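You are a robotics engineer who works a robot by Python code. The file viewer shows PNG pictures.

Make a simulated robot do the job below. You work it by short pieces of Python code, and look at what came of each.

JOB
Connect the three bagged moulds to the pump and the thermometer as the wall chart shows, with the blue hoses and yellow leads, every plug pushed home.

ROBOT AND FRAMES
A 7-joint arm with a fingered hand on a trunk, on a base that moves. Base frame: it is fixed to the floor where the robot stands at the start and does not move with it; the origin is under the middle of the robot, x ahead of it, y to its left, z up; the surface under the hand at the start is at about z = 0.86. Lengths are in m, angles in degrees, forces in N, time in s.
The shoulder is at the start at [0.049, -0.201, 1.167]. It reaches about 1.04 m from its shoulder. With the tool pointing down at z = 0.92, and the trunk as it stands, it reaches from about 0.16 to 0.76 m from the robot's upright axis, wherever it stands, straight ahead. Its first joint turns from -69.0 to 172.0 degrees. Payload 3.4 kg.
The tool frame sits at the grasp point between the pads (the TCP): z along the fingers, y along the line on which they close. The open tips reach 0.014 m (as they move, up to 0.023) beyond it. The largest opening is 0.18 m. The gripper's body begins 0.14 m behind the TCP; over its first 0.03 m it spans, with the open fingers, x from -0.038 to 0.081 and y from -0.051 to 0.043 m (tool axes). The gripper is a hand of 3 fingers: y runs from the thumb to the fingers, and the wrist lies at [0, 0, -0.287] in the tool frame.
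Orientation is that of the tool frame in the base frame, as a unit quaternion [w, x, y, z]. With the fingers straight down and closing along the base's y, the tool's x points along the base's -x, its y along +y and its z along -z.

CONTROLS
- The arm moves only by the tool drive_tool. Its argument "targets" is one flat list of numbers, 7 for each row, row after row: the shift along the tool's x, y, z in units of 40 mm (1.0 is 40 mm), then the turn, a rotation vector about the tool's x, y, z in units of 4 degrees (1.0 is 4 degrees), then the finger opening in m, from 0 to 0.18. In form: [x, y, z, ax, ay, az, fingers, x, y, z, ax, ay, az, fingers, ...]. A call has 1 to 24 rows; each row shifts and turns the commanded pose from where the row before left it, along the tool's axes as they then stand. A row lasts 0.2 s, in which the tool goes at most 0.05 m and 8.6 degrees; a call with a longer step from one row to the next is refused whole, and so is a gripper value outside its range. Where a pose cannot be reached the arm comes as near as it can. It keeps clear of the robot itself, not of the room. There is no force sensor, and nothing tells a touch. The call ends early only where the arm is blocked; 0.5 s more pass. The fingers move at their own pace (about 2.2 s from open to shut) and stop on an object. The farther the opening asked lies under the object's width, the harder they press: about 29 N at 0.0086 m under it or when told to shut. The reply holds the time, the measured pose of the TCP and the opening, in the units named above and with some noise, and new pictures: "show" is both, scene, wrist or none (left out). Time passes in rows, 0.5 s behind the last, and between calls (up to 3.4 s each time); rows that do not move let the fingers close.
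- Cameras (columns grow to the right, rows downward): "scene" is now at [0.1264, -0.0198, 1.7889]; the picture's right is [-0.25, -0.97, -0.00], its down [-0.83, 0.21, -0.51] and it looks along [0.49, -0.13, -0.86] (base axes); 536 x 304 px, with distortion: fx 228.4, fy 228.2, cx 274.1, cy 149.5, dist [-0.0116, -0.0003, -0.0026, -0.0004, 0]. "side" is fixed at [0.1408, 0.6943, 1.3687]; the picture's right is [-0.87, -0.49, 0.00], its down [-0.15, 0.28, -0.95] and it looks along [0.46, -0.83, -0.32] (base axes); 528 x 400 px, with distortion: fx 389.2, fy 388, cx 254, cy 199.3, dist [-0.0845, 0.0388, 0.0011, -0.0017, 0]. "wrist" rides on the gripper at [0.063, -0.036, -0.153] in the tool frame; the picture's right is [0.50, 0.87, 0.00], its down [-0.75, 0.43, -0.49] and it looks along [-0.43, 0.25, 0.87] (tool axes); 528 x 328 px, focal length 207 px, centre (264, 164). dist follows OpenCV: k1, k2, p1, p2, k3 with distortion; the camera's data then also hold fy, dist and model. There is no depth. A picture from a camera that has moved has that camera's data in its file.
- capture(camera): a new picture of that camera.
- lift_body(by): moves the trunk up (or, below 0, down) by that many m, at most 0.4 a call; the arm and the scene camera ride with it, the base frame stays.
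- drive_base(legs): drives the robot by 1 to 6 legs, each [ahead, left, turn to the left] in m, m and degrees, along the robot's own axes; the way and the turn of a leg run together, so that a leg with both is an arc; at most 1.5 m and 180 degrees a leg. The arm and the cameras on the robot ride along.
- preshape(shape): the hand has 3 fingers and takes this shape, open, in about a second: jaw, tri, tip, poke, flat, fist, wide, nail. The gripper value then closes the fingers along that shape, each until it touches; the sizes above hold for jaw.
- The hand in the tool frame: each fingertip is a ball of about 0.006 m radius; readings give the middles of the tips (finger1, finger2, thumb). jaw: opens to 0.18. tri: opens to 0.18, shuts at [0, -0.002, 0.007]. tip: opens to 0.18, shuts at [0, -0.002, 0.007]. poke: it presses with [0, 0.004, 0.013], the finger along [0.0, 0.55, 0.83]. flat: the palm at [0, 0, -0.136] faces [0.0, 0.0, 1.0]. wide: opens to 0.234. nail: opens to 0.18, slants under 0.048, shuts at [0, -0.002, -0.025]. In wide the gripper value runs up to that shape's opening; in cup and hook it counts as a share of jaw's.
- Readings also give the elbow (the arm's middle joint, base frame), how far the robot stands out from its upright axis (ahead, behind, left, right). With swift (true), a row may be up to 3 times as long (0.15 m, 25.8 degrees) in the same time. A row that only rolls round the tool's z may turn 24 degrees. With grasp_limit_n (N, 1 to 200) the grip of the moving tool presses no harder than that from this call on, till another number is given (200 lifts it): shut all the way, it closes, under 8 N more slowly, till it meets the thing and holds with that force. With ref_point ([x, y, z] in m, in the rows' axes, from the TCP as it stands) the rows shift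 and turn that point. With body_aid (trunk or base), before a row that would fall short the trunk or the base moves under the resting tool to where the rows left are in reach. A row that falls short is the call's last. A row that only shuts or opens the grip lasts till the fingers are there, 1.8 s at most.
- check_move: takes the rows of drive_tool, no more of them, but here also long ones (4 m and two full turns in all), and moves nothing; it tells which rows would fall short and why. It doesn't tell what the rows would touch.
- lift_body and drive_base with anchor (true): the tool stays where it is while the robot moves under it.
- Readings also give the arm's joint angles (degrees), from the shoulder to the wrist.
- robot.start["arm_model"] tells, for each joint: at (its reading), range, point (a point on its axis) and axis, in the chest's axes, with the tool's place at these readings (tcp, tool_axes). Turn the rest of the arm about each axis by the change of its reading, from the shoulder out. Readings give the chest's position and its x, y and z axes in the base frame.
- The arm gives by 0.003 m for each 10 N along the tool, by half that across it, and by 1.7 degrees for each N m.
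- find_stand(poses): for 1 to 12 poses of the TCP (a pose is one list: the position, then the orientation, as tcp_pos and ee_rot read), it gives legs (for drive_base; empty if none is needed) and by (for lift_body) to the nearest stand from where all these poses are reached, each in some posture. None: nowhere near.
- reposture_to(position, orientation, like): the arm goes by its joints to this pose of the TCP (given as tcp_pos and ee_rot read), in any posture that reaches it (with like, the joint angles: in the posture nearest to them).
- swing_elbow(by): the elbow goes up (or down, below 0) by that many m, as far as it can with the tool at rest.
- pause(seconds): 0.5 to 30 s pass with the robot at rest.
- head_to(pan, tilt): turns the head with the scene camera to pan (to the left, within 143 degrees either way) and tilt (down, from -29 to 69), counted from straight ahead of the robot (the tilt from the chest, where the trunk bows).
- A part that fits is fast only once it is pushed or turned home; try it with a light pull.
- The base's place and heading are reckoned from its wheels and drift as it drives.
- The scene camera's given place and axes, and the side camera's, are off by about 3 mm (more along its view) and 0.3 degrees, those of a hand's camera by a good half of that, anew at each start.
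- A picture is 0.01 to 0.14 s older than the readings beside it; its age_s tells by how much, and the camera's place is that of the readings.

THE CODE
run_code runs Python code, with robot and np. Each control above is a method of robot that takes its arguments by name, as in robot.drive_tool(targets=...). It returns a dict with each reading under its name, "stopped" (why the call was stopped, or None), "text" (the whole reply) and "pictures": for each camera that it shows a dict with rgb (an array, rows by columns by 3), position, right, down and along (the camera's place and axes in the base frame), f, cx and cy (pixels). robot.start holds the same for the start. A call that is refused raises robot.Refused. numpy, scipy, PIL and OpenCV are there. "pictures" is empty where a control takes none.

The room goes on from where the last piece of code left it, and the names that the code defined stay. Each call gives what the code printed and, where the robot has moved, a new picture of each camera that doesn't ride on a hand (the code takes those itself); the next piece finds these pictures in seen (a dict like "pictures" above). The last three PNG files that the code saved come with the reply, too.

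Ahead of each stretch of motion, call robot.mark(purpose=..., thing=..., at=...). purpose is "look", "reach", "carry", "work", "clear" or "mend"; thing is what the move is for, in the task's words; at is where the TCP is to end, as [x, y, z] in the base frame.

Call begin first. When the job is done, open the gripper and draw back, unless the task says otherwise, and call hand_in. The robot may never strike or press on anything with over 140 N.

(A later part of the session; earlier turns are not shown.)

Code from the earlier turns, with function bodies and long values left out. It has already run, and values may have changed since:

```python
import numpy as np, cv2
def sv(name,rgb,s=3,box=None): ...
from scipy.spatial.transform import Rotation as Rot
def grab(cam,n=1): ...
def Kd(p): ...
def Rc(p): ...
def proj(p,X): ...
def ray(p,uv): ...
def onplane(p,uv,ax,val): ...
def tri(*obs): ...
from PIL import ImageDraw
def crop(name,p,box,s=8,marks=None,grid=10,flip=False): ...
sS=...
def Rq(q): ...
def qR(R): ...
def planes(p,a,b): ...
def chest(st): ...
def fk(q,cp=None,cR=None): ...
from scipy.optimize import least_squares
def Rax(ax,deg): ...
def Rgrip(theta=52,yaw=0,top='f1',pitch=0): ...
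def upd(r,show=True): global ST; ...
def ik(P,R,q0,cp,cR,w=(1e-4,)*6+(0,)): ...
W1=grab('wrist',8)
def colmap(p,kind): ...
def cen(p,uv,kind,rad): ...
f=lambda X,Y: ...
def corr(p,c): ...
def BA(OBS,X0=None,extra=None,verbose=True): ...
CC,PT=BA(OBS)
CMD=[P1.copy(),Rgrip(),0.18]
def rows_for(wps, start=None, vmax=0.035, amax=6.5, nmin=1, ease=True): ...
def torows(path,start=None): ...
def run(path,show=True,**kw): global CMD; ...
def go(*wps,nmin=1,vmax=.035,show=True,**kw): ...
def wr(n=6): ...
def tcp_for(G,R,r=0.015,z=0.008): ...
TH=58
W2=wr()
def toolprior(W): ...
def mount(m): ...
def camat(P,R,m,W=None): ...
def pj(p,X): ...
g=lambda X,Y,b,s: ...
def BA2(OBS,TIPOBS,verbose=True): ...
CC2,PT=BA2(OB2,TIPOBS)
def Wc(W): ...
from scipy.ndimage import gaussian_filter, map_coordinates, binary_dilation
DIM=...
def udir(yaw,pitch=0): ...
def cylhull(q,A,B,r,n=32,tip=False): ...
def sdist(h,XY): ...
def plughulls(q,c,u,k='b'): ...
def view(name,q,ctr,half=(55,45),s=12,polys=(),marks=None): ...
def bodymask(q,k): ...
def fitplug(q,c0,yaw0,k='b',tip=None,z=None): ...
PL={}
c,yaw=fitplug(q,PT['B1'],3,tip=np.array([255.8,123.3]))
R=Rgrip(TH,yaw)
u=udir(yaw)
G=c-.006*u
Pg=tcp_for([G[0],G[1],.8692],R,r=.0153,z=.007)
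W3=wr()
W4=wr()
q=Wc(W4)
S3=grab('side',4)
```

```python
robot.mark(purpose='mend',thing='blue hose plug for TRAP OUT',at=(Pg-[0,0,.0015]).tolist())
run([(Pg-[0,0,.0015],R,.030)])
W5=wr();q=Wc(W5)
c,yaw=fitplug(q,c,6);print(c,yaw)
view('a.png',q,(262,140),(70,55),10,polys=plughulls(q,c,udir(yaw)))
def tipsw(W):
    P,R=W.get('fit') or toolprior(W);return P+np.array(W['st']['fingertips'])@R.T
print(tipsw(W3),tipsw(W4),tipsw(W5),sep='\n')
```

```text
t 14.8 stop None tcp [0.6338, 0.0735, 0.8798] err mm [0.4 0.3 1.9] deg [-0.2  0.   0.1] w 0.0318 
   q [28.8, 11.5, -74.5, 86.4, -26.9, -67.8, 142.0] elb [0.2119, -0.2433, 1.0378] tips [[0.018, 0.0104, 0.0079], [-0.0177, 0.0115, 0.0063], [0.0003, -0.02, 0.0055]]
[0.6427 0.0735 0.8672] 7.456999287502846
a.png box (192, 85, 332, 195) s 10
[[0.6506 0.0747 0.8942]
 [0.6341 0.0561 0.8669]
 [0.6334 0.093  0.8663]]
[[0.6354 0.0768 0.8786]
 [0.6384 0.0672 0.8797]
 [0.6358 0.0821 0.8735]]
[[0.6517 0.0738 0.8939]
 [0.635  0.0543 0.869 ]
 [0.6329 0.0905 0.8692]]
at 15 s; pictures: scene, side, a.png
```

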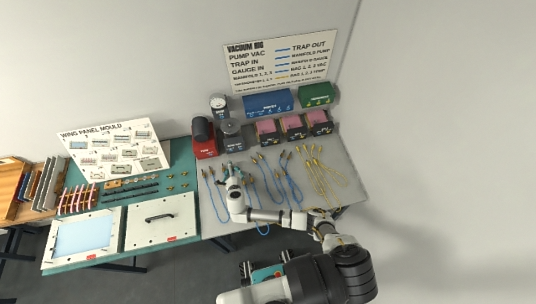

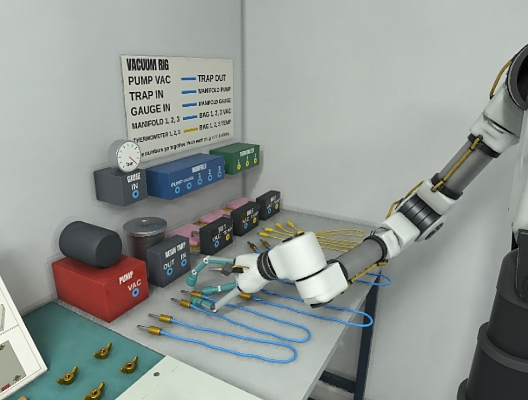

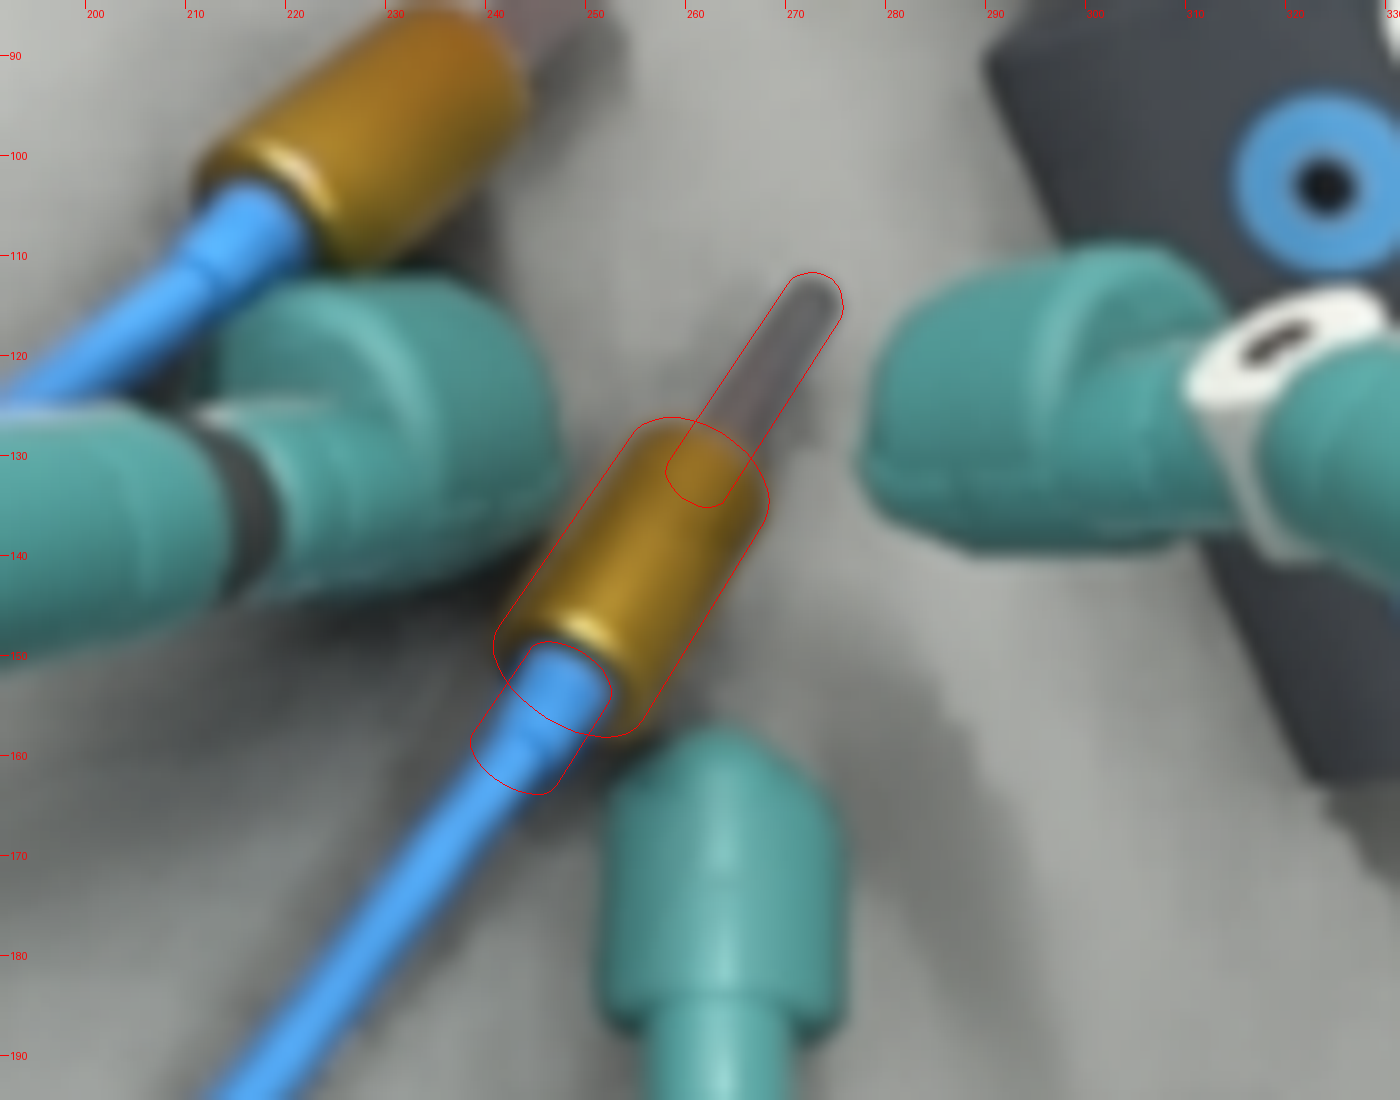

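```python
SOCK=list(sS.keys());YEL={'t1','t2','t3','b1t','b2t','b3t'}
RIGYAW=-1.08;UN=udir(RIGYAW);VN=udir(RIGYAW+90);ZN=np.array([0,0,1.])
RING=dict(b=(.0102,.0035),y=(.0095,.002));USED=set()
def circ(q,X,r,n=40):
    t=np.linspace(0,2*np.pi,n,endpoint=False);uv=pj(q,X+r*(np.outer(np.cos(t),VN)+np.outer(np.sin(t),ZN)))
    a=np.sum(uv[:,0]*np.roll(uv[:,1],-1)-np.roll(uv[:,0],-1)*uv[:,1]);return uv if a>0 else uv[::-1]
def findring(q,k,X=None,free=False):
    X=PT[k] if X is None else X
    if (X-q['position'])@q['along']<.05: return None
    kk='y' if k in YEL else 'b';ro,ri=RING[kk];ho=circ(q,X,ro);c=pj(q,X)[0];H,Wd=q['rgb'].shape[:2]
    if ho[:,0].min()<1 or ho[:,1].min()<1 or ho[:,0].max()>Wd-2 or ho[:,1].max()>H-2: return None
    hi_=circ(q,X,ri);x0,y0=np.maximum(ho.min(0)-4,0).astype(int);x1,y1=np.minimum(ho.max(0)+5,[Wd,H]).astype(int)
    Y,Xg=np.mgrid[y0:y1,x0:x1];XY=np.c_[Xg.ravel(),Y.ravel()].astype(float);I=q['f32'][y0:y1,x0:x1].reshape(-1,3)
    sg=lambda d:1/(1+np.exp(np.clip(d/.5,-30,30)))
    def model(x):
        P_=(XY-c-x[:2])/x[2]+c;o=sg(sdist(ho,P_));h=sg(sdist(hi_,P_));return np.c_[1-o,o-h,h]
    def f(x,w):
        A=model(x);col=np.linalg.lstsq(A*w[:,None],I*w[:,None],rcond=None)[0];f.col=col;f.e=np.linalg.norm(A@col-I,axis=1)
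        return np.r_[((A@col-I)*w[:,None]).ravel()/20,(x[2]-1)*(0 if free else 20)]
    x=np.array([0,0,1.]);w=(sdist(ho,XY)<3)*1.*~((I.min(1)>150)&(I.max(1)-I.min(1)<40))+1e-3
    for it in range(3):
        x=least_squares(f,x,args=(w,),x_scale=[1,1,.1],max_nfev=12).x;f(x,w);d=sdist(ho,XY-x[:2]);w=(d<2.2)/np.sqrt(1+(f.e/22)**4)+1e-3
    rc=f.col[1];ins=(d<-.5);bad=np.mean(f.e[ins]>45) if ins.any() else 1
    okc=(rc[2]-rc[0]>50 and rc[2]>rc[1]+15 and rc[1]>100) if kk=='b' else (rc[0]-rc[2]>60 and rc[1]>120)
    if not okc or bad>.1 or np.linalg.norm(x[:2])>5 or abs(x[2]-1)>.15: return None
    return (c+x[:2],x[2])
def locate(W,show=True):
    P,R=toolprior(W);q=camat(P,R,CC['mount'],W);ob={}
    for k in SOCK:
        if k in USED: continue
        r=findring(q,k)
        if r is not None: ob[k]=r
    W['rings']={k:v[0] for k,v in ob.items()}
    if ob:
        X=np.array([PT[k] for k in ob]);uv=np.array([v[0] for v in ob.values()])
        def f(d): return np.r_[((pj(camat(P+d[:3],Rot.from_rotvec(d[3:]).as_matrix()@R,CC['mount']),X)-uv)/.3).ravel(),d/([.0007]*3+[.0015]*3)]
        s=least_squares(f,np.zeros(6),x_scale=.001,loss='soft_l1');d=s.x;P,R=P+d[:3],Rot.from_rotvec(d[3:]).as_matrix()@R
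        if show: print('rings',{k:(round(float(s.fun[2*i]*.3),1),round(float(s.fun[2*i+1]*.3),1),round(float(ob[k][1]),2)) for i,k in enumerate(ob)})
    W['fit']=(P,R)
    if show: print('fit-cmd mm',((P-W['cmd'][0])*1000).round(1),'deg',np.degrees(Rot.from_matrix(R@W['cmd'][1].T).as_rotvec()).round(2))
    return Wc(W)
import time;t0=time.time()
for W in (W1,W2,W3,W4,W5): locate(W);print(tipsw(W)[:,2])
print(time.time()-t0)
```

```text
rings {'gauge': (0.1, -0.4, 1.01), 'b3v': (-0.3, -0.1, 1.04), 'b3t': (-0.2, -0.1, 1.01), 'b2v': (-0.1, 0.0, 1.06), 'b2t': (-0.0, 0.0, 1.06), 'b1v': (-0.0, -0.1, 1.04), 'b1t': (0.1, 0.1, 1.11), 'tin': (0.1, 0.0, 1.01), 'tout': (-0.0, 0.1, 1.02), 'pump': (0.0, 0.2, 1.02)}
fit-cmd mm [ 0.4 -0.  -0.8] deg [0.2  0.13 0.09]
[1.0704 0.9567 0.9576]
rings {'mP': (0.0, 0.1, 1.0), 'mG': (0.1, -0.1, 1.01), 'm1': (0.1, -0.0, 1.01), 'm2': (0.1, -0.1, 1.01), 'm3': (-0.0, -0.1, 0.99), 't1': (0.0, -0.1, 1.09), 't2': (-0.1, 0.1, 1.08), 't3': (-0.1, 0.1, 1.06), 'b1v': (-0.2, -0.0, 1.02), 'tin': (0.0, 0.1, 1.01)}
fit-cmd mm [-0.4  0.3  0.5] deg [-0.11  0.03 -0.04]
[0.9192 0.8926 0.8921]
rings {'t1': (0.1, -0.1, 1.08), 't2': (-0.1, 0.1, 1.09), 't3': (-0.1, -0.0, 1.06), 'tout': (0.1, -0.0, 1.0)}
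fit-cmd mm [0.6 1.3 0.3] deg [-0.02 -0.01  0.06]
[0.8944 0.8671 0.8666]
rings {'t1': (0.0, -0.1, 1.08), 't2': (-0.1, 0.1, 1.08), 'tout': (0.1, 0.0, 1.01)}
fit-cmd mm [0.1 1.4 1.8] deg [-0.02 -0.1   0.12]
[0.8789 0.88   0.8738]
rings {'t1': (0.1, -0.1, 1.09), 't2': (-0.1, 0.1, 1.08), 't3': (-0.1, 0.0, 1.07), 'tout': (-0.1, -0.0, 1.01)}
fit-cmd mm [0.5 0.1 1.3] deg [-0.07 -0.    0.04]
[0.8926 0.8677 0.868 ]
1.897742509841919
at 15 s; pictures: none, as the robot has not moved
```

```python
q=Wc(W5);c,yaw=fitplug(q,c,7);print(c,yaw)
R=Rgrip(60,yaw);u=udir(yaw);G=c-.005*u
Pg=tcp_for([G[0],G[1],.8648],R,r=.0153,z=.007)
robot.mark(purpose='mend',thing='blue hose plug for TRAP OUT',at=Pg.tolist())
run(rows_for([(Pg,R,.03)],nmin=2)+[(Pg,R,0.0)],grasp_limit_n=6)
W6=wr();q=locate(W6);print(tipsw(W6))
view('a.png',q,(262,140),(70,55),10,polys=plughulls(q,c,u))
S3=grab('side',4);crop('c.png',S3,(160,250,260,330),12)
```

```text
[0.6412 0.0744 0.8672] 7.494996210230382
t 16.4 stop None tcp [0.6327, 0.0734, 0.8767] err mm [-1.3 -0.   1.8] deg [0.  0.2 0.2] w 0.0146 
   q [29.5, 15.2, -76.5, 87.6, -27.9, -61.5, 142.8] elb [0.2128, -0.2731, 1.0408] tips [[0.0082, 0.0053, 0.0065], [-0.0123, 0.0089, 0.0067], [0.0003, -0.0138, 0.0078]]
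rings {'tout': (-0.0, -0.1, 1.0)}
fit-cmd mm [-0.1  1.2  1.2] deg [0.03 0.1  0.1 ]
[[0.6444 0.0755 0.8813]
 [0.6384 0.0612 0.8674]
 [0.6357 0.0871 0.8665]]
a.png box (192, 85, 332, 195) s 10
at 16 s; pictures: scene, side, a.png, c.png
```

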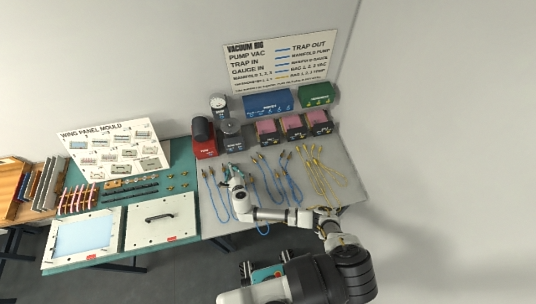

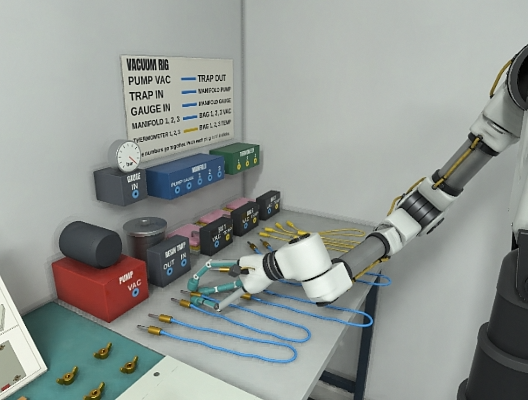

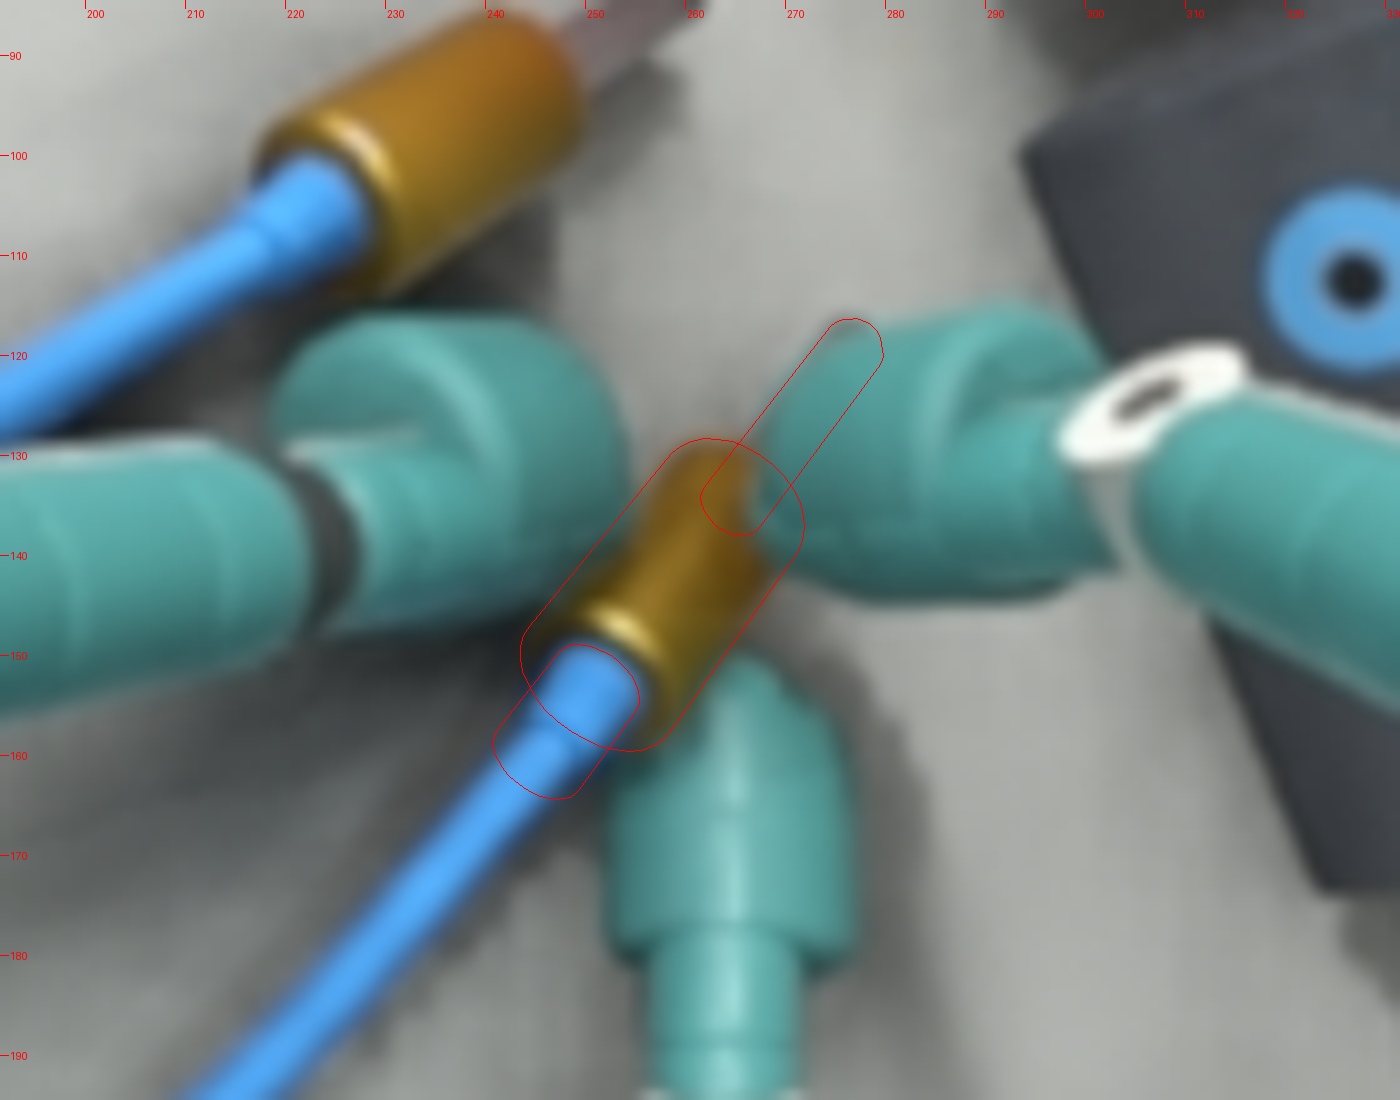

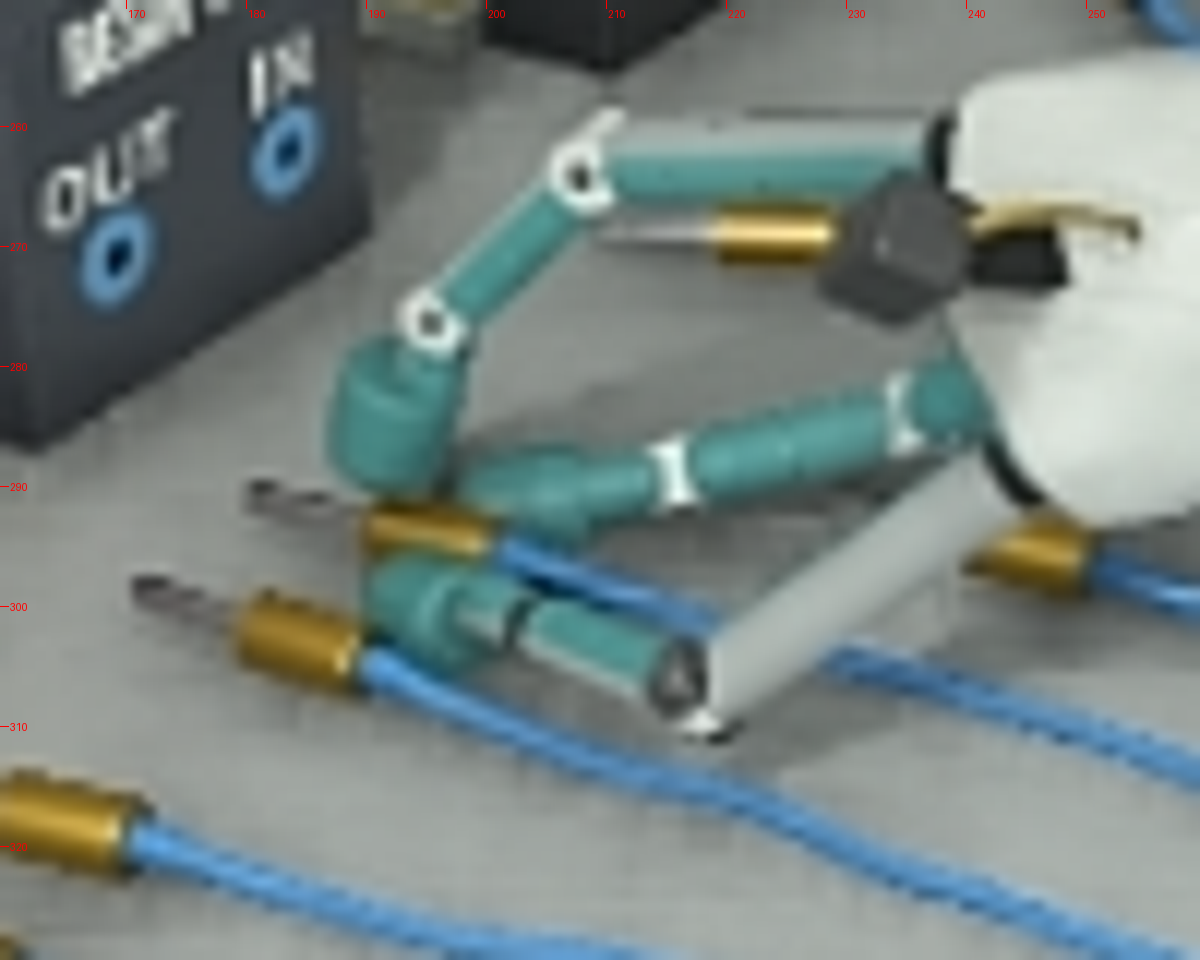

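```python
P,R=W6['fit'];HELD=dict(c=R.T@(c-P),u=R.T@u,k='b')
def pose_for(sock,gap,H=None,pitch=0,yaw=0,off=(0,0)):
    # tool pose that puts the held pin tip 'gap' before the socket, plug along the socket's axis
    H=H or HELD;D=DIM[H['k']];ut=udir(RIGYAW+yaw,pitch);Rn=Rgrip(60,RIGYAW);un=Rn@H['u'];ax=np.cross(un,ut)
    Rn=Rot.from_rotvec(ax/max(np.linalg.norm(ax),1e-9)*np.arcsin(np.linalg.norm(ax))).as_matrix()@Rn
    tip=H['c']+H['u']*(D['L']/2+D['PL']);return PT[sock]-UN*gap+VN*off[0]+ZN*off[1]-Rn@tip,Rn
Pp,Rp=pose_for('tout',.012)
robot.mark(purpose='carry',thing='blue hose plug to TRAP OUT',at=Pp.tolist())
go((CMD[0]+[0.002,0,.018],CMD[1],0.,.009),(Pp,Rp,0.,.012))
W7=wr();q=locate(W7);print(tipsw(W7))
def heldw(W,H=None):
    H=H or HELD;P,R=W['fit'];return P+R@H['c'],R@H['u']
cw,uw=heldw(W7)
view('a.png',q,(265,135),(55,45),12,polys=plughulls(q,cw,uw)+[circ(q,PT['tout'],.0102)])
S3=grab('side',8);qs=corr(S3,CC['side']);view('c.png',qs,pj(qs,PT['tout'])[0]+[8,0],(30,22),20,polys=plughulls(qs,cw,uw)+[circ(qs,PT['tout'],.0102)])
```

```text
t 18.5 stop None tcp [0.6737, 0.0582, 0.905] err mm [ 0.1 -0.4  1. ] deg [0.2 0.1 0.1] w 0.0 
   q [32.3, 10.6, -72.8, 83.7, -25.7, -67.9, 142.6] elb [0.2321, -0.2407, 1.0502] tips [[0.0031, 0.0033, 0.007], [-0.006, 0.003, 0.0079], [0.0001, -0.004, 0.008]]
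rings {'mP': (0.1, 0.0, 1.01), 'mG': (0.1, -0.1, 1.01), 'm1': (0.1, -0.1, 1.02), 'm2': (0.0, -0.1, 1.01), 'm3': (-0.1, -0.1, 1.0), 't1': (0.0, -0.1, 1.09), 't2': (-0.1, 0.1, 1.08), 't3': (-0.2, 0.0, 1.06), 'tout': (-0.1, 0.1, 1.01)}
fit-cmd mm [0.4 0.8 0.4] deg [0.28 0.07 0.15]
[[0.6822 0.058  0.9046]
 [0.6788 0.0538 0.8972]
 [0.68   0.0629 0.8987]]
a.png box (210, 90, 320, 180) s 12
c.png box (147, 248, 207, 292) s 20
at 18 s; pictures: scene, side, a.png, c.png
```

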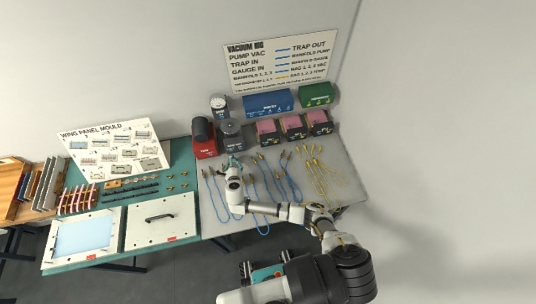

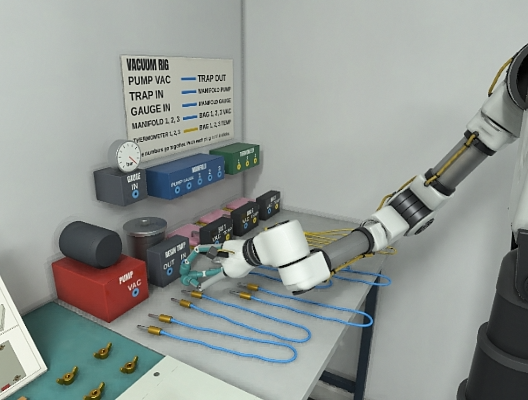

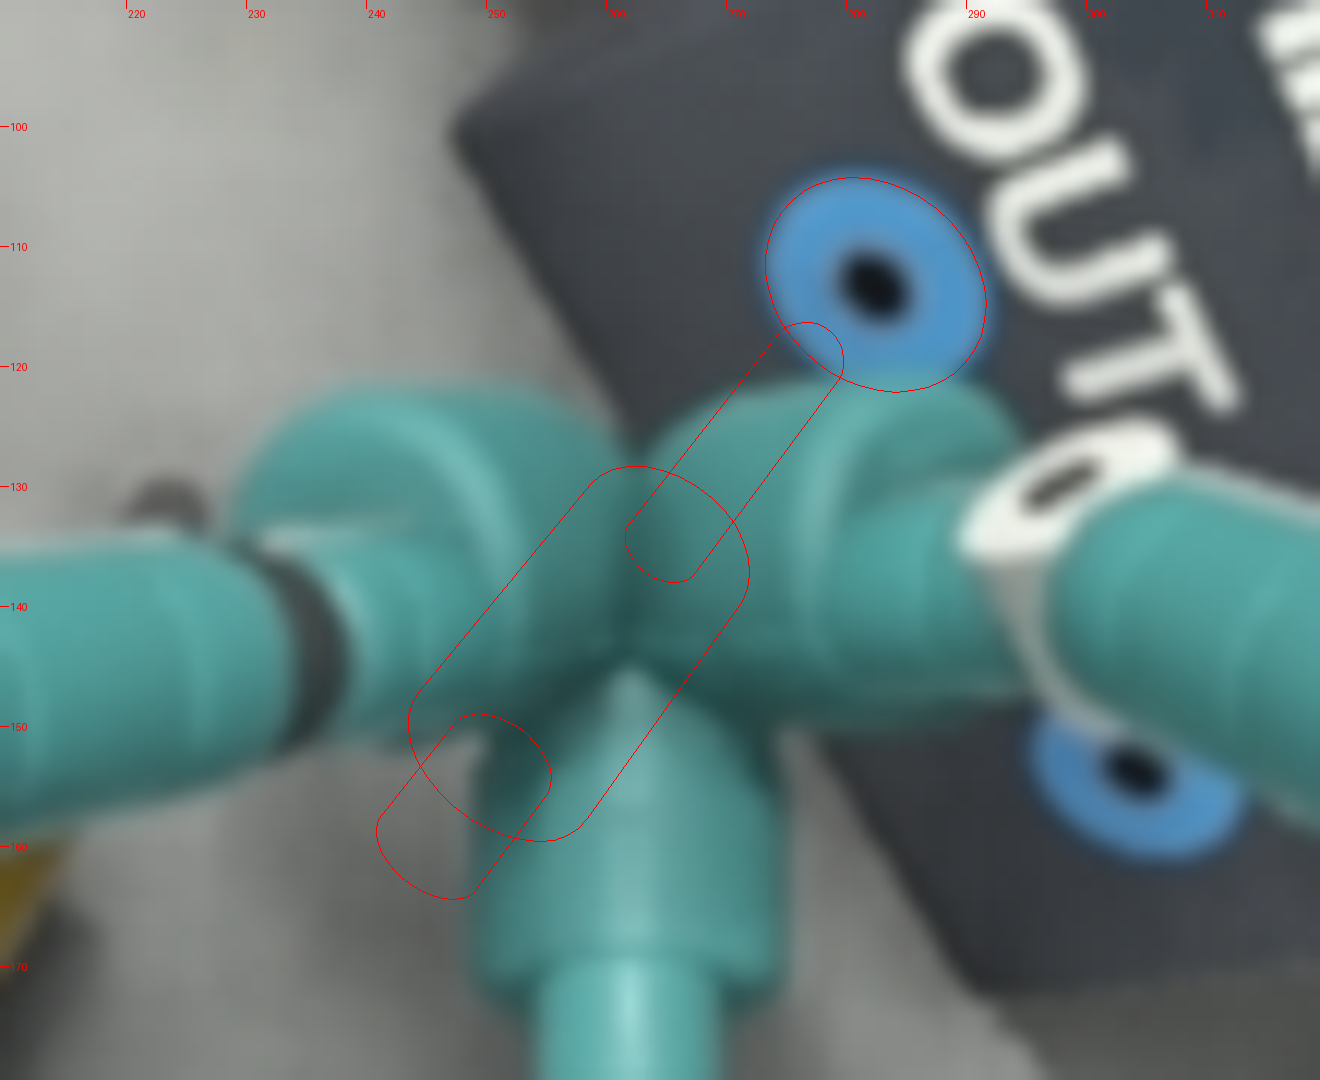

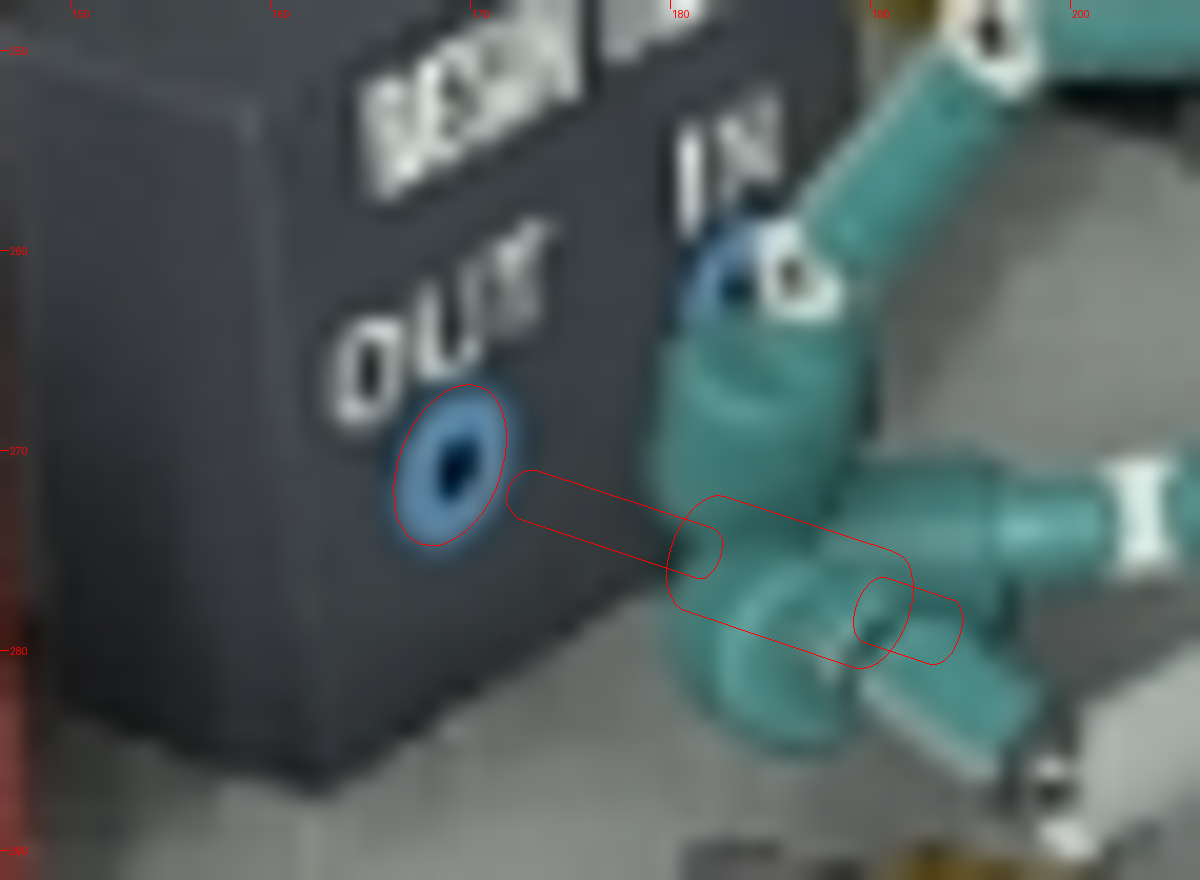

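```python
crop('a.png',W7,(100,60,340,260),6,marks=pj(q,c),grid=20)
view('c.png',qs,(200,292),(50,30),14,polys=plughulls(qs,c,u))
```

```text
c.png box (150, 262, 250, 322) s 14
at 18 s; pictures: a.png, c.png
```

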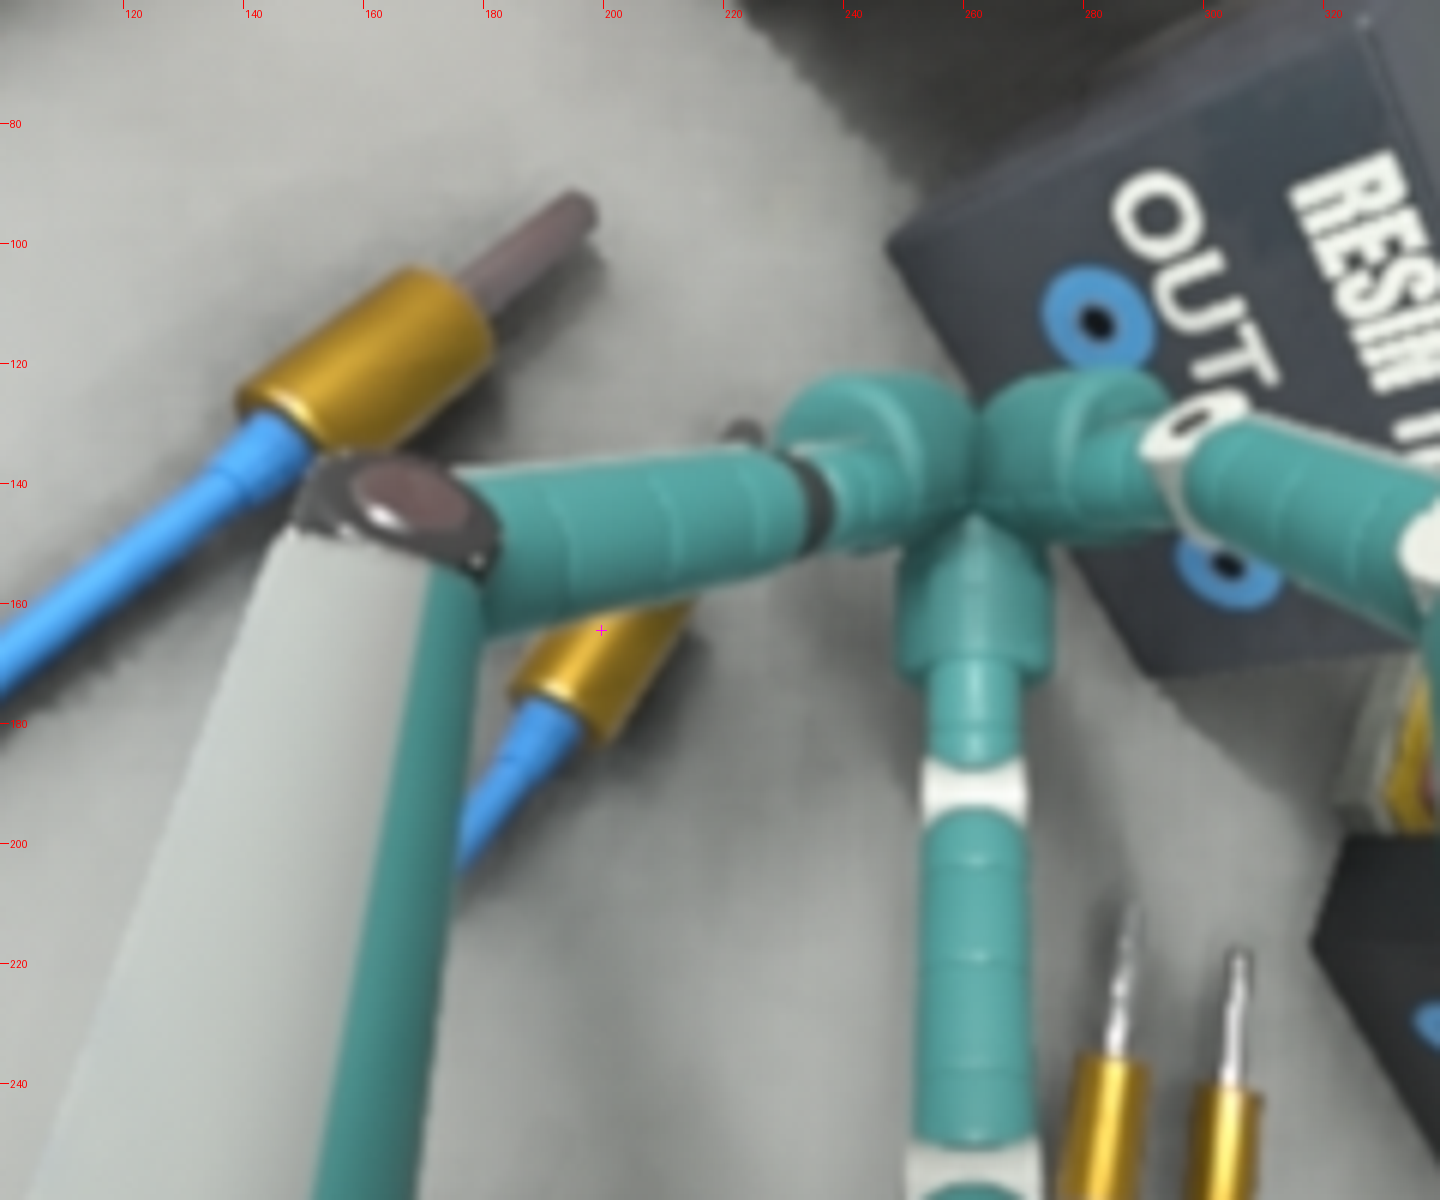

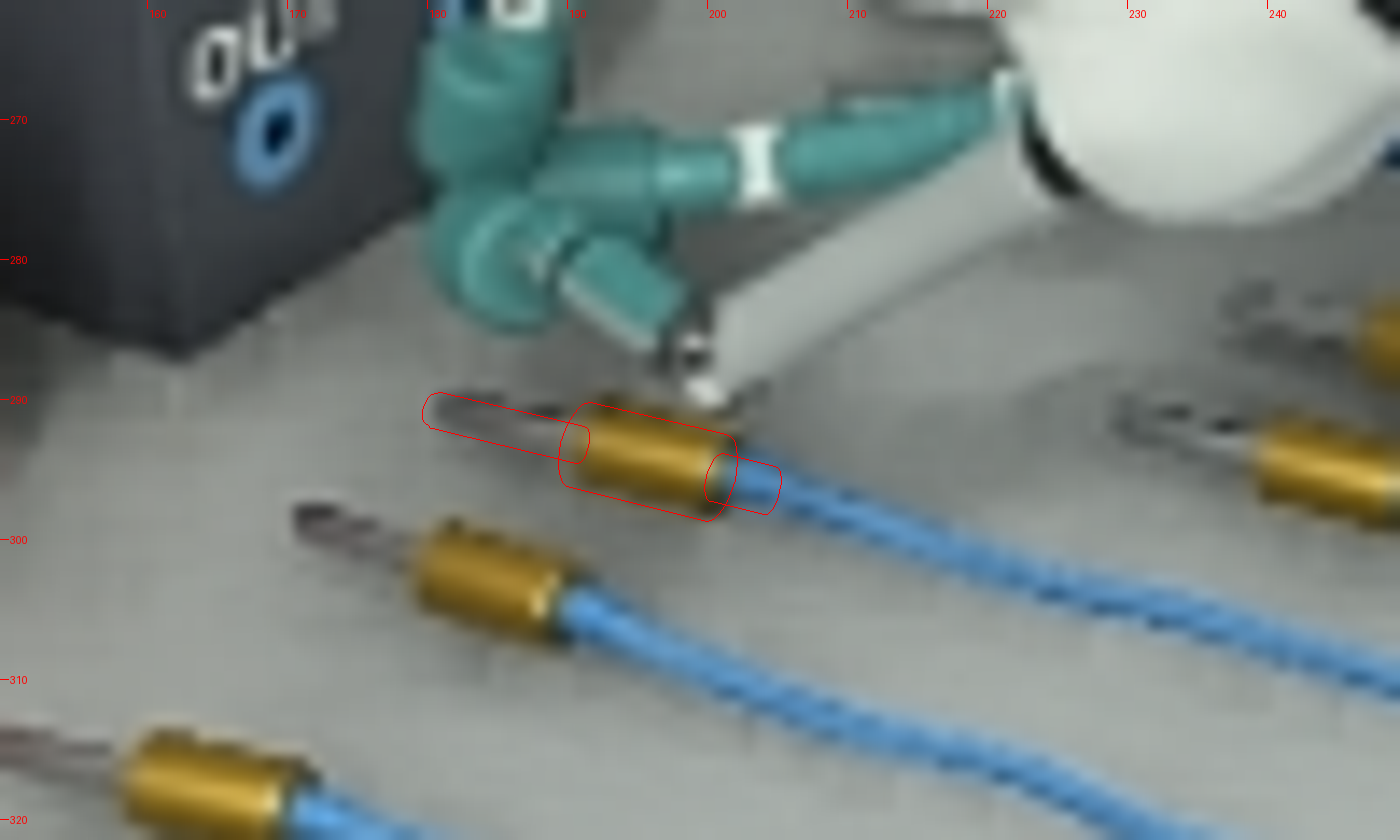

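```python
q=Wc(W7);c,yaw=fitplug(q,c,8,tip=np.array([224.3,130.8]));print(c,yaw)
R=Rgrip(63,yaw);u=udir(yaw);G=c-.005*u
Pg=tcp_for([G[0],G[1],.8648],R,r=.0153,z=.007)
robot.mark(purpose='mend',thing='blue hose plug for TRAP OUT',at=Pg.tolist())
run(rows_for([(Pg+[0,0,.02],R,.028,.015),(Pg,R,.028,.008)])+[(Pg,R,.028),(Pg,R,0.0145)],grasp_limit_n=200)
W8=wr();q=locate(W8);print(tipsw(W8))
view('a.png',q,(262,140),(70,55),10,polys=plughulls(q,c,u))
S3=grab('side',4);qs=corr(S3,CC['side']);view('c.png',qs,(200,292),(50,30),14,polys=plughulls(qs,c,u))
```

```text
[0.6404 0.0726 0.8672] 8.651659970779578
t 21.2 stop None tcp [0.6319, 0.0711, 0.8758] err mm [-0.8 -0.3  1. ] deg [ 0.2 -0.1  0.1] w 0.0163 
   q [28.4, 16.3, -77.0, 86.3, -33.4, -58.4, 146.5] elb [0.2057, -0.2799, 1.0397] tips [[0.0065, 0.0036, 0.0038], [-0.0079, 0.0088, 0.0069], [-0.0006, -0.0115, 0.0061]]
rings {'mP': (0.2, 0.0, 1.0), 'mG': (0.2, -0.1, 1.01), 'm1': (-0.0, 0.1, 1.01), 'm2': (-0.1, 0.0, 1.01), 'm3': (-0.2, -0.1, 0.99), 'tout': (-0.1, -0.0, 1.0)}
fit-cmd mm [-0.5  0.8  0.5] deg [ 0.17 -0.13  0.1 ]
[[0.6389 0.0734 0.8802]
 [0.639  0.0616 0.8699]
 [0.6334 0.0822 0.8669]]
a.png box (192, 85, 332, 195) s 10
c.png box (150, 262, 250, 322) s 14
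at 21 s; pictures: scene, side, a.png, c.png
```

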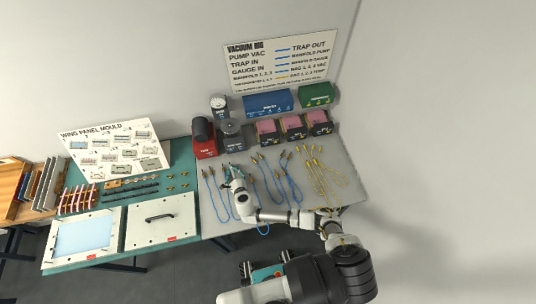

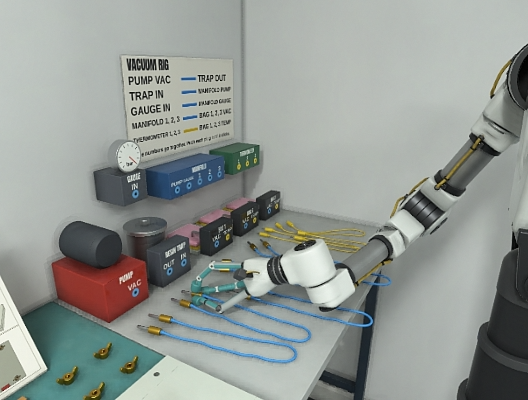

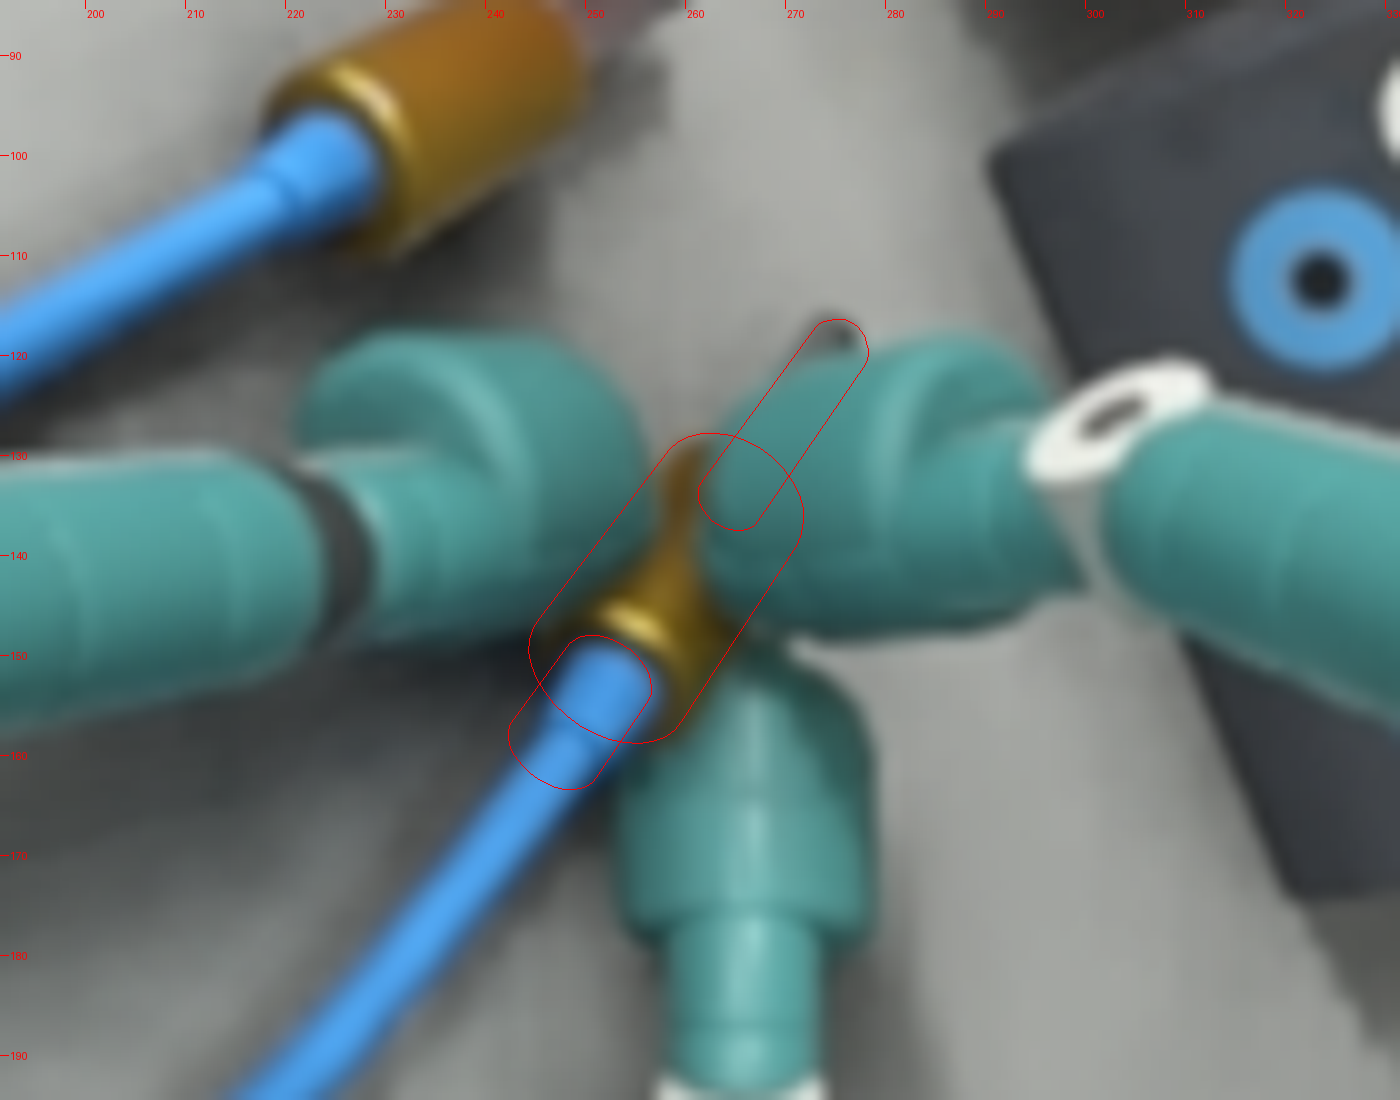

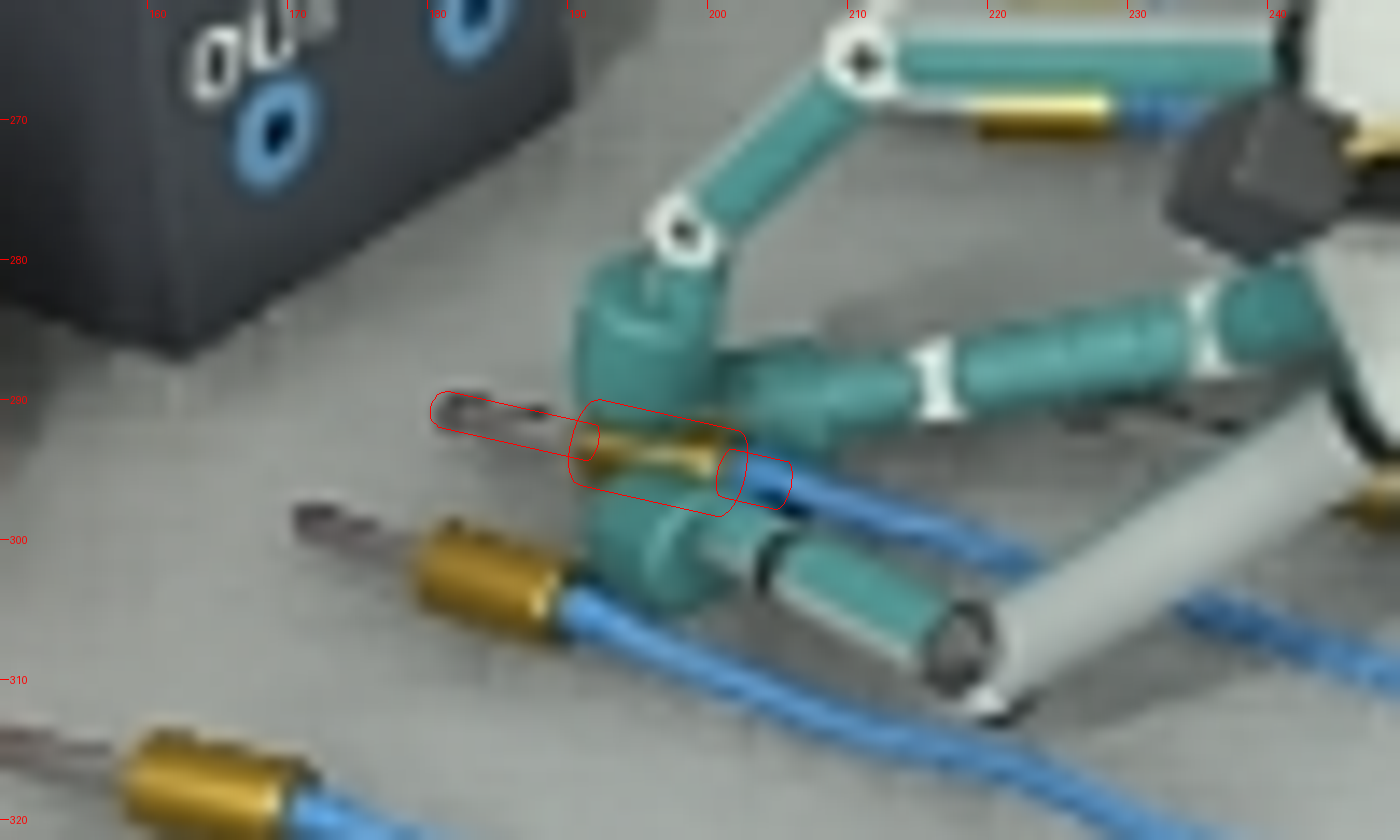

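```python
P,R_=W8['fit'];HELD=dict(c=R_.T@(c-P),u=R_.T@u,k='b')
robot.mark(purpose='carry',thing='blue hose plug to TRAP OUT',at=pose_for('tout',.012)[0].tolist())
go((CMD[0]+[0.003,0,.015],CMD[1],CMD[2],.005))
W9=wr();q=locate(W9);print(tipsw(W9));cw,uw=heldw(W9)
view('a.png',q,(262,140),(70,55),10,polys=plughulls(q,cw,uw))
S3=grab('side',4);qs=corr(S3,CC['side']);view('c.png',qs,(200,285),(50,30),14,polys=plughulls(qs,cw,uw))
```

```text
t 22.9 stop None tcp [0.6358, 0.0707, 0.8897] err mm [ 0.1 -0.7 -0.1] deg [ 0.  -0.1 -0. ] w 0.0174 
   q [28.9, 16.5, -76.2, 88.3, -31.8, -59.7, 144.2] elb [0.2104, -0.2788, 1.0421] tips [[0.0083, 0.0041, 0.0047], [-0.0126, 0.0067, 0.0076], [-0.0007, -0.0144, 0.0063]]
rings {'mP': (0.1, 0.0, 1.0), 'mG': (0.1, -0.1, 1.01), 'm1': (0.0, 0.1, 1.01), 'm2': (-0.0, 0.0, 1.01), 'm3': (-0.1, -0.1, 1.0), 't1': (-0.1, 0.0, 1.09)}
fit-cmd mm [0.5 0.2 0.2] deg [ 0.12 -0.07  0.03]
[[0.6444 0.0735 0.8961]
 [0.6414 0.0602 0.8798]
 [0.6365 0.0839 0.8802]]
a.png box (192, 85, 332, 195) s 10
c.png box (150, 255, 250, 315) s 14
at 23 s; pictures: scene, side, a.png, c.png
```

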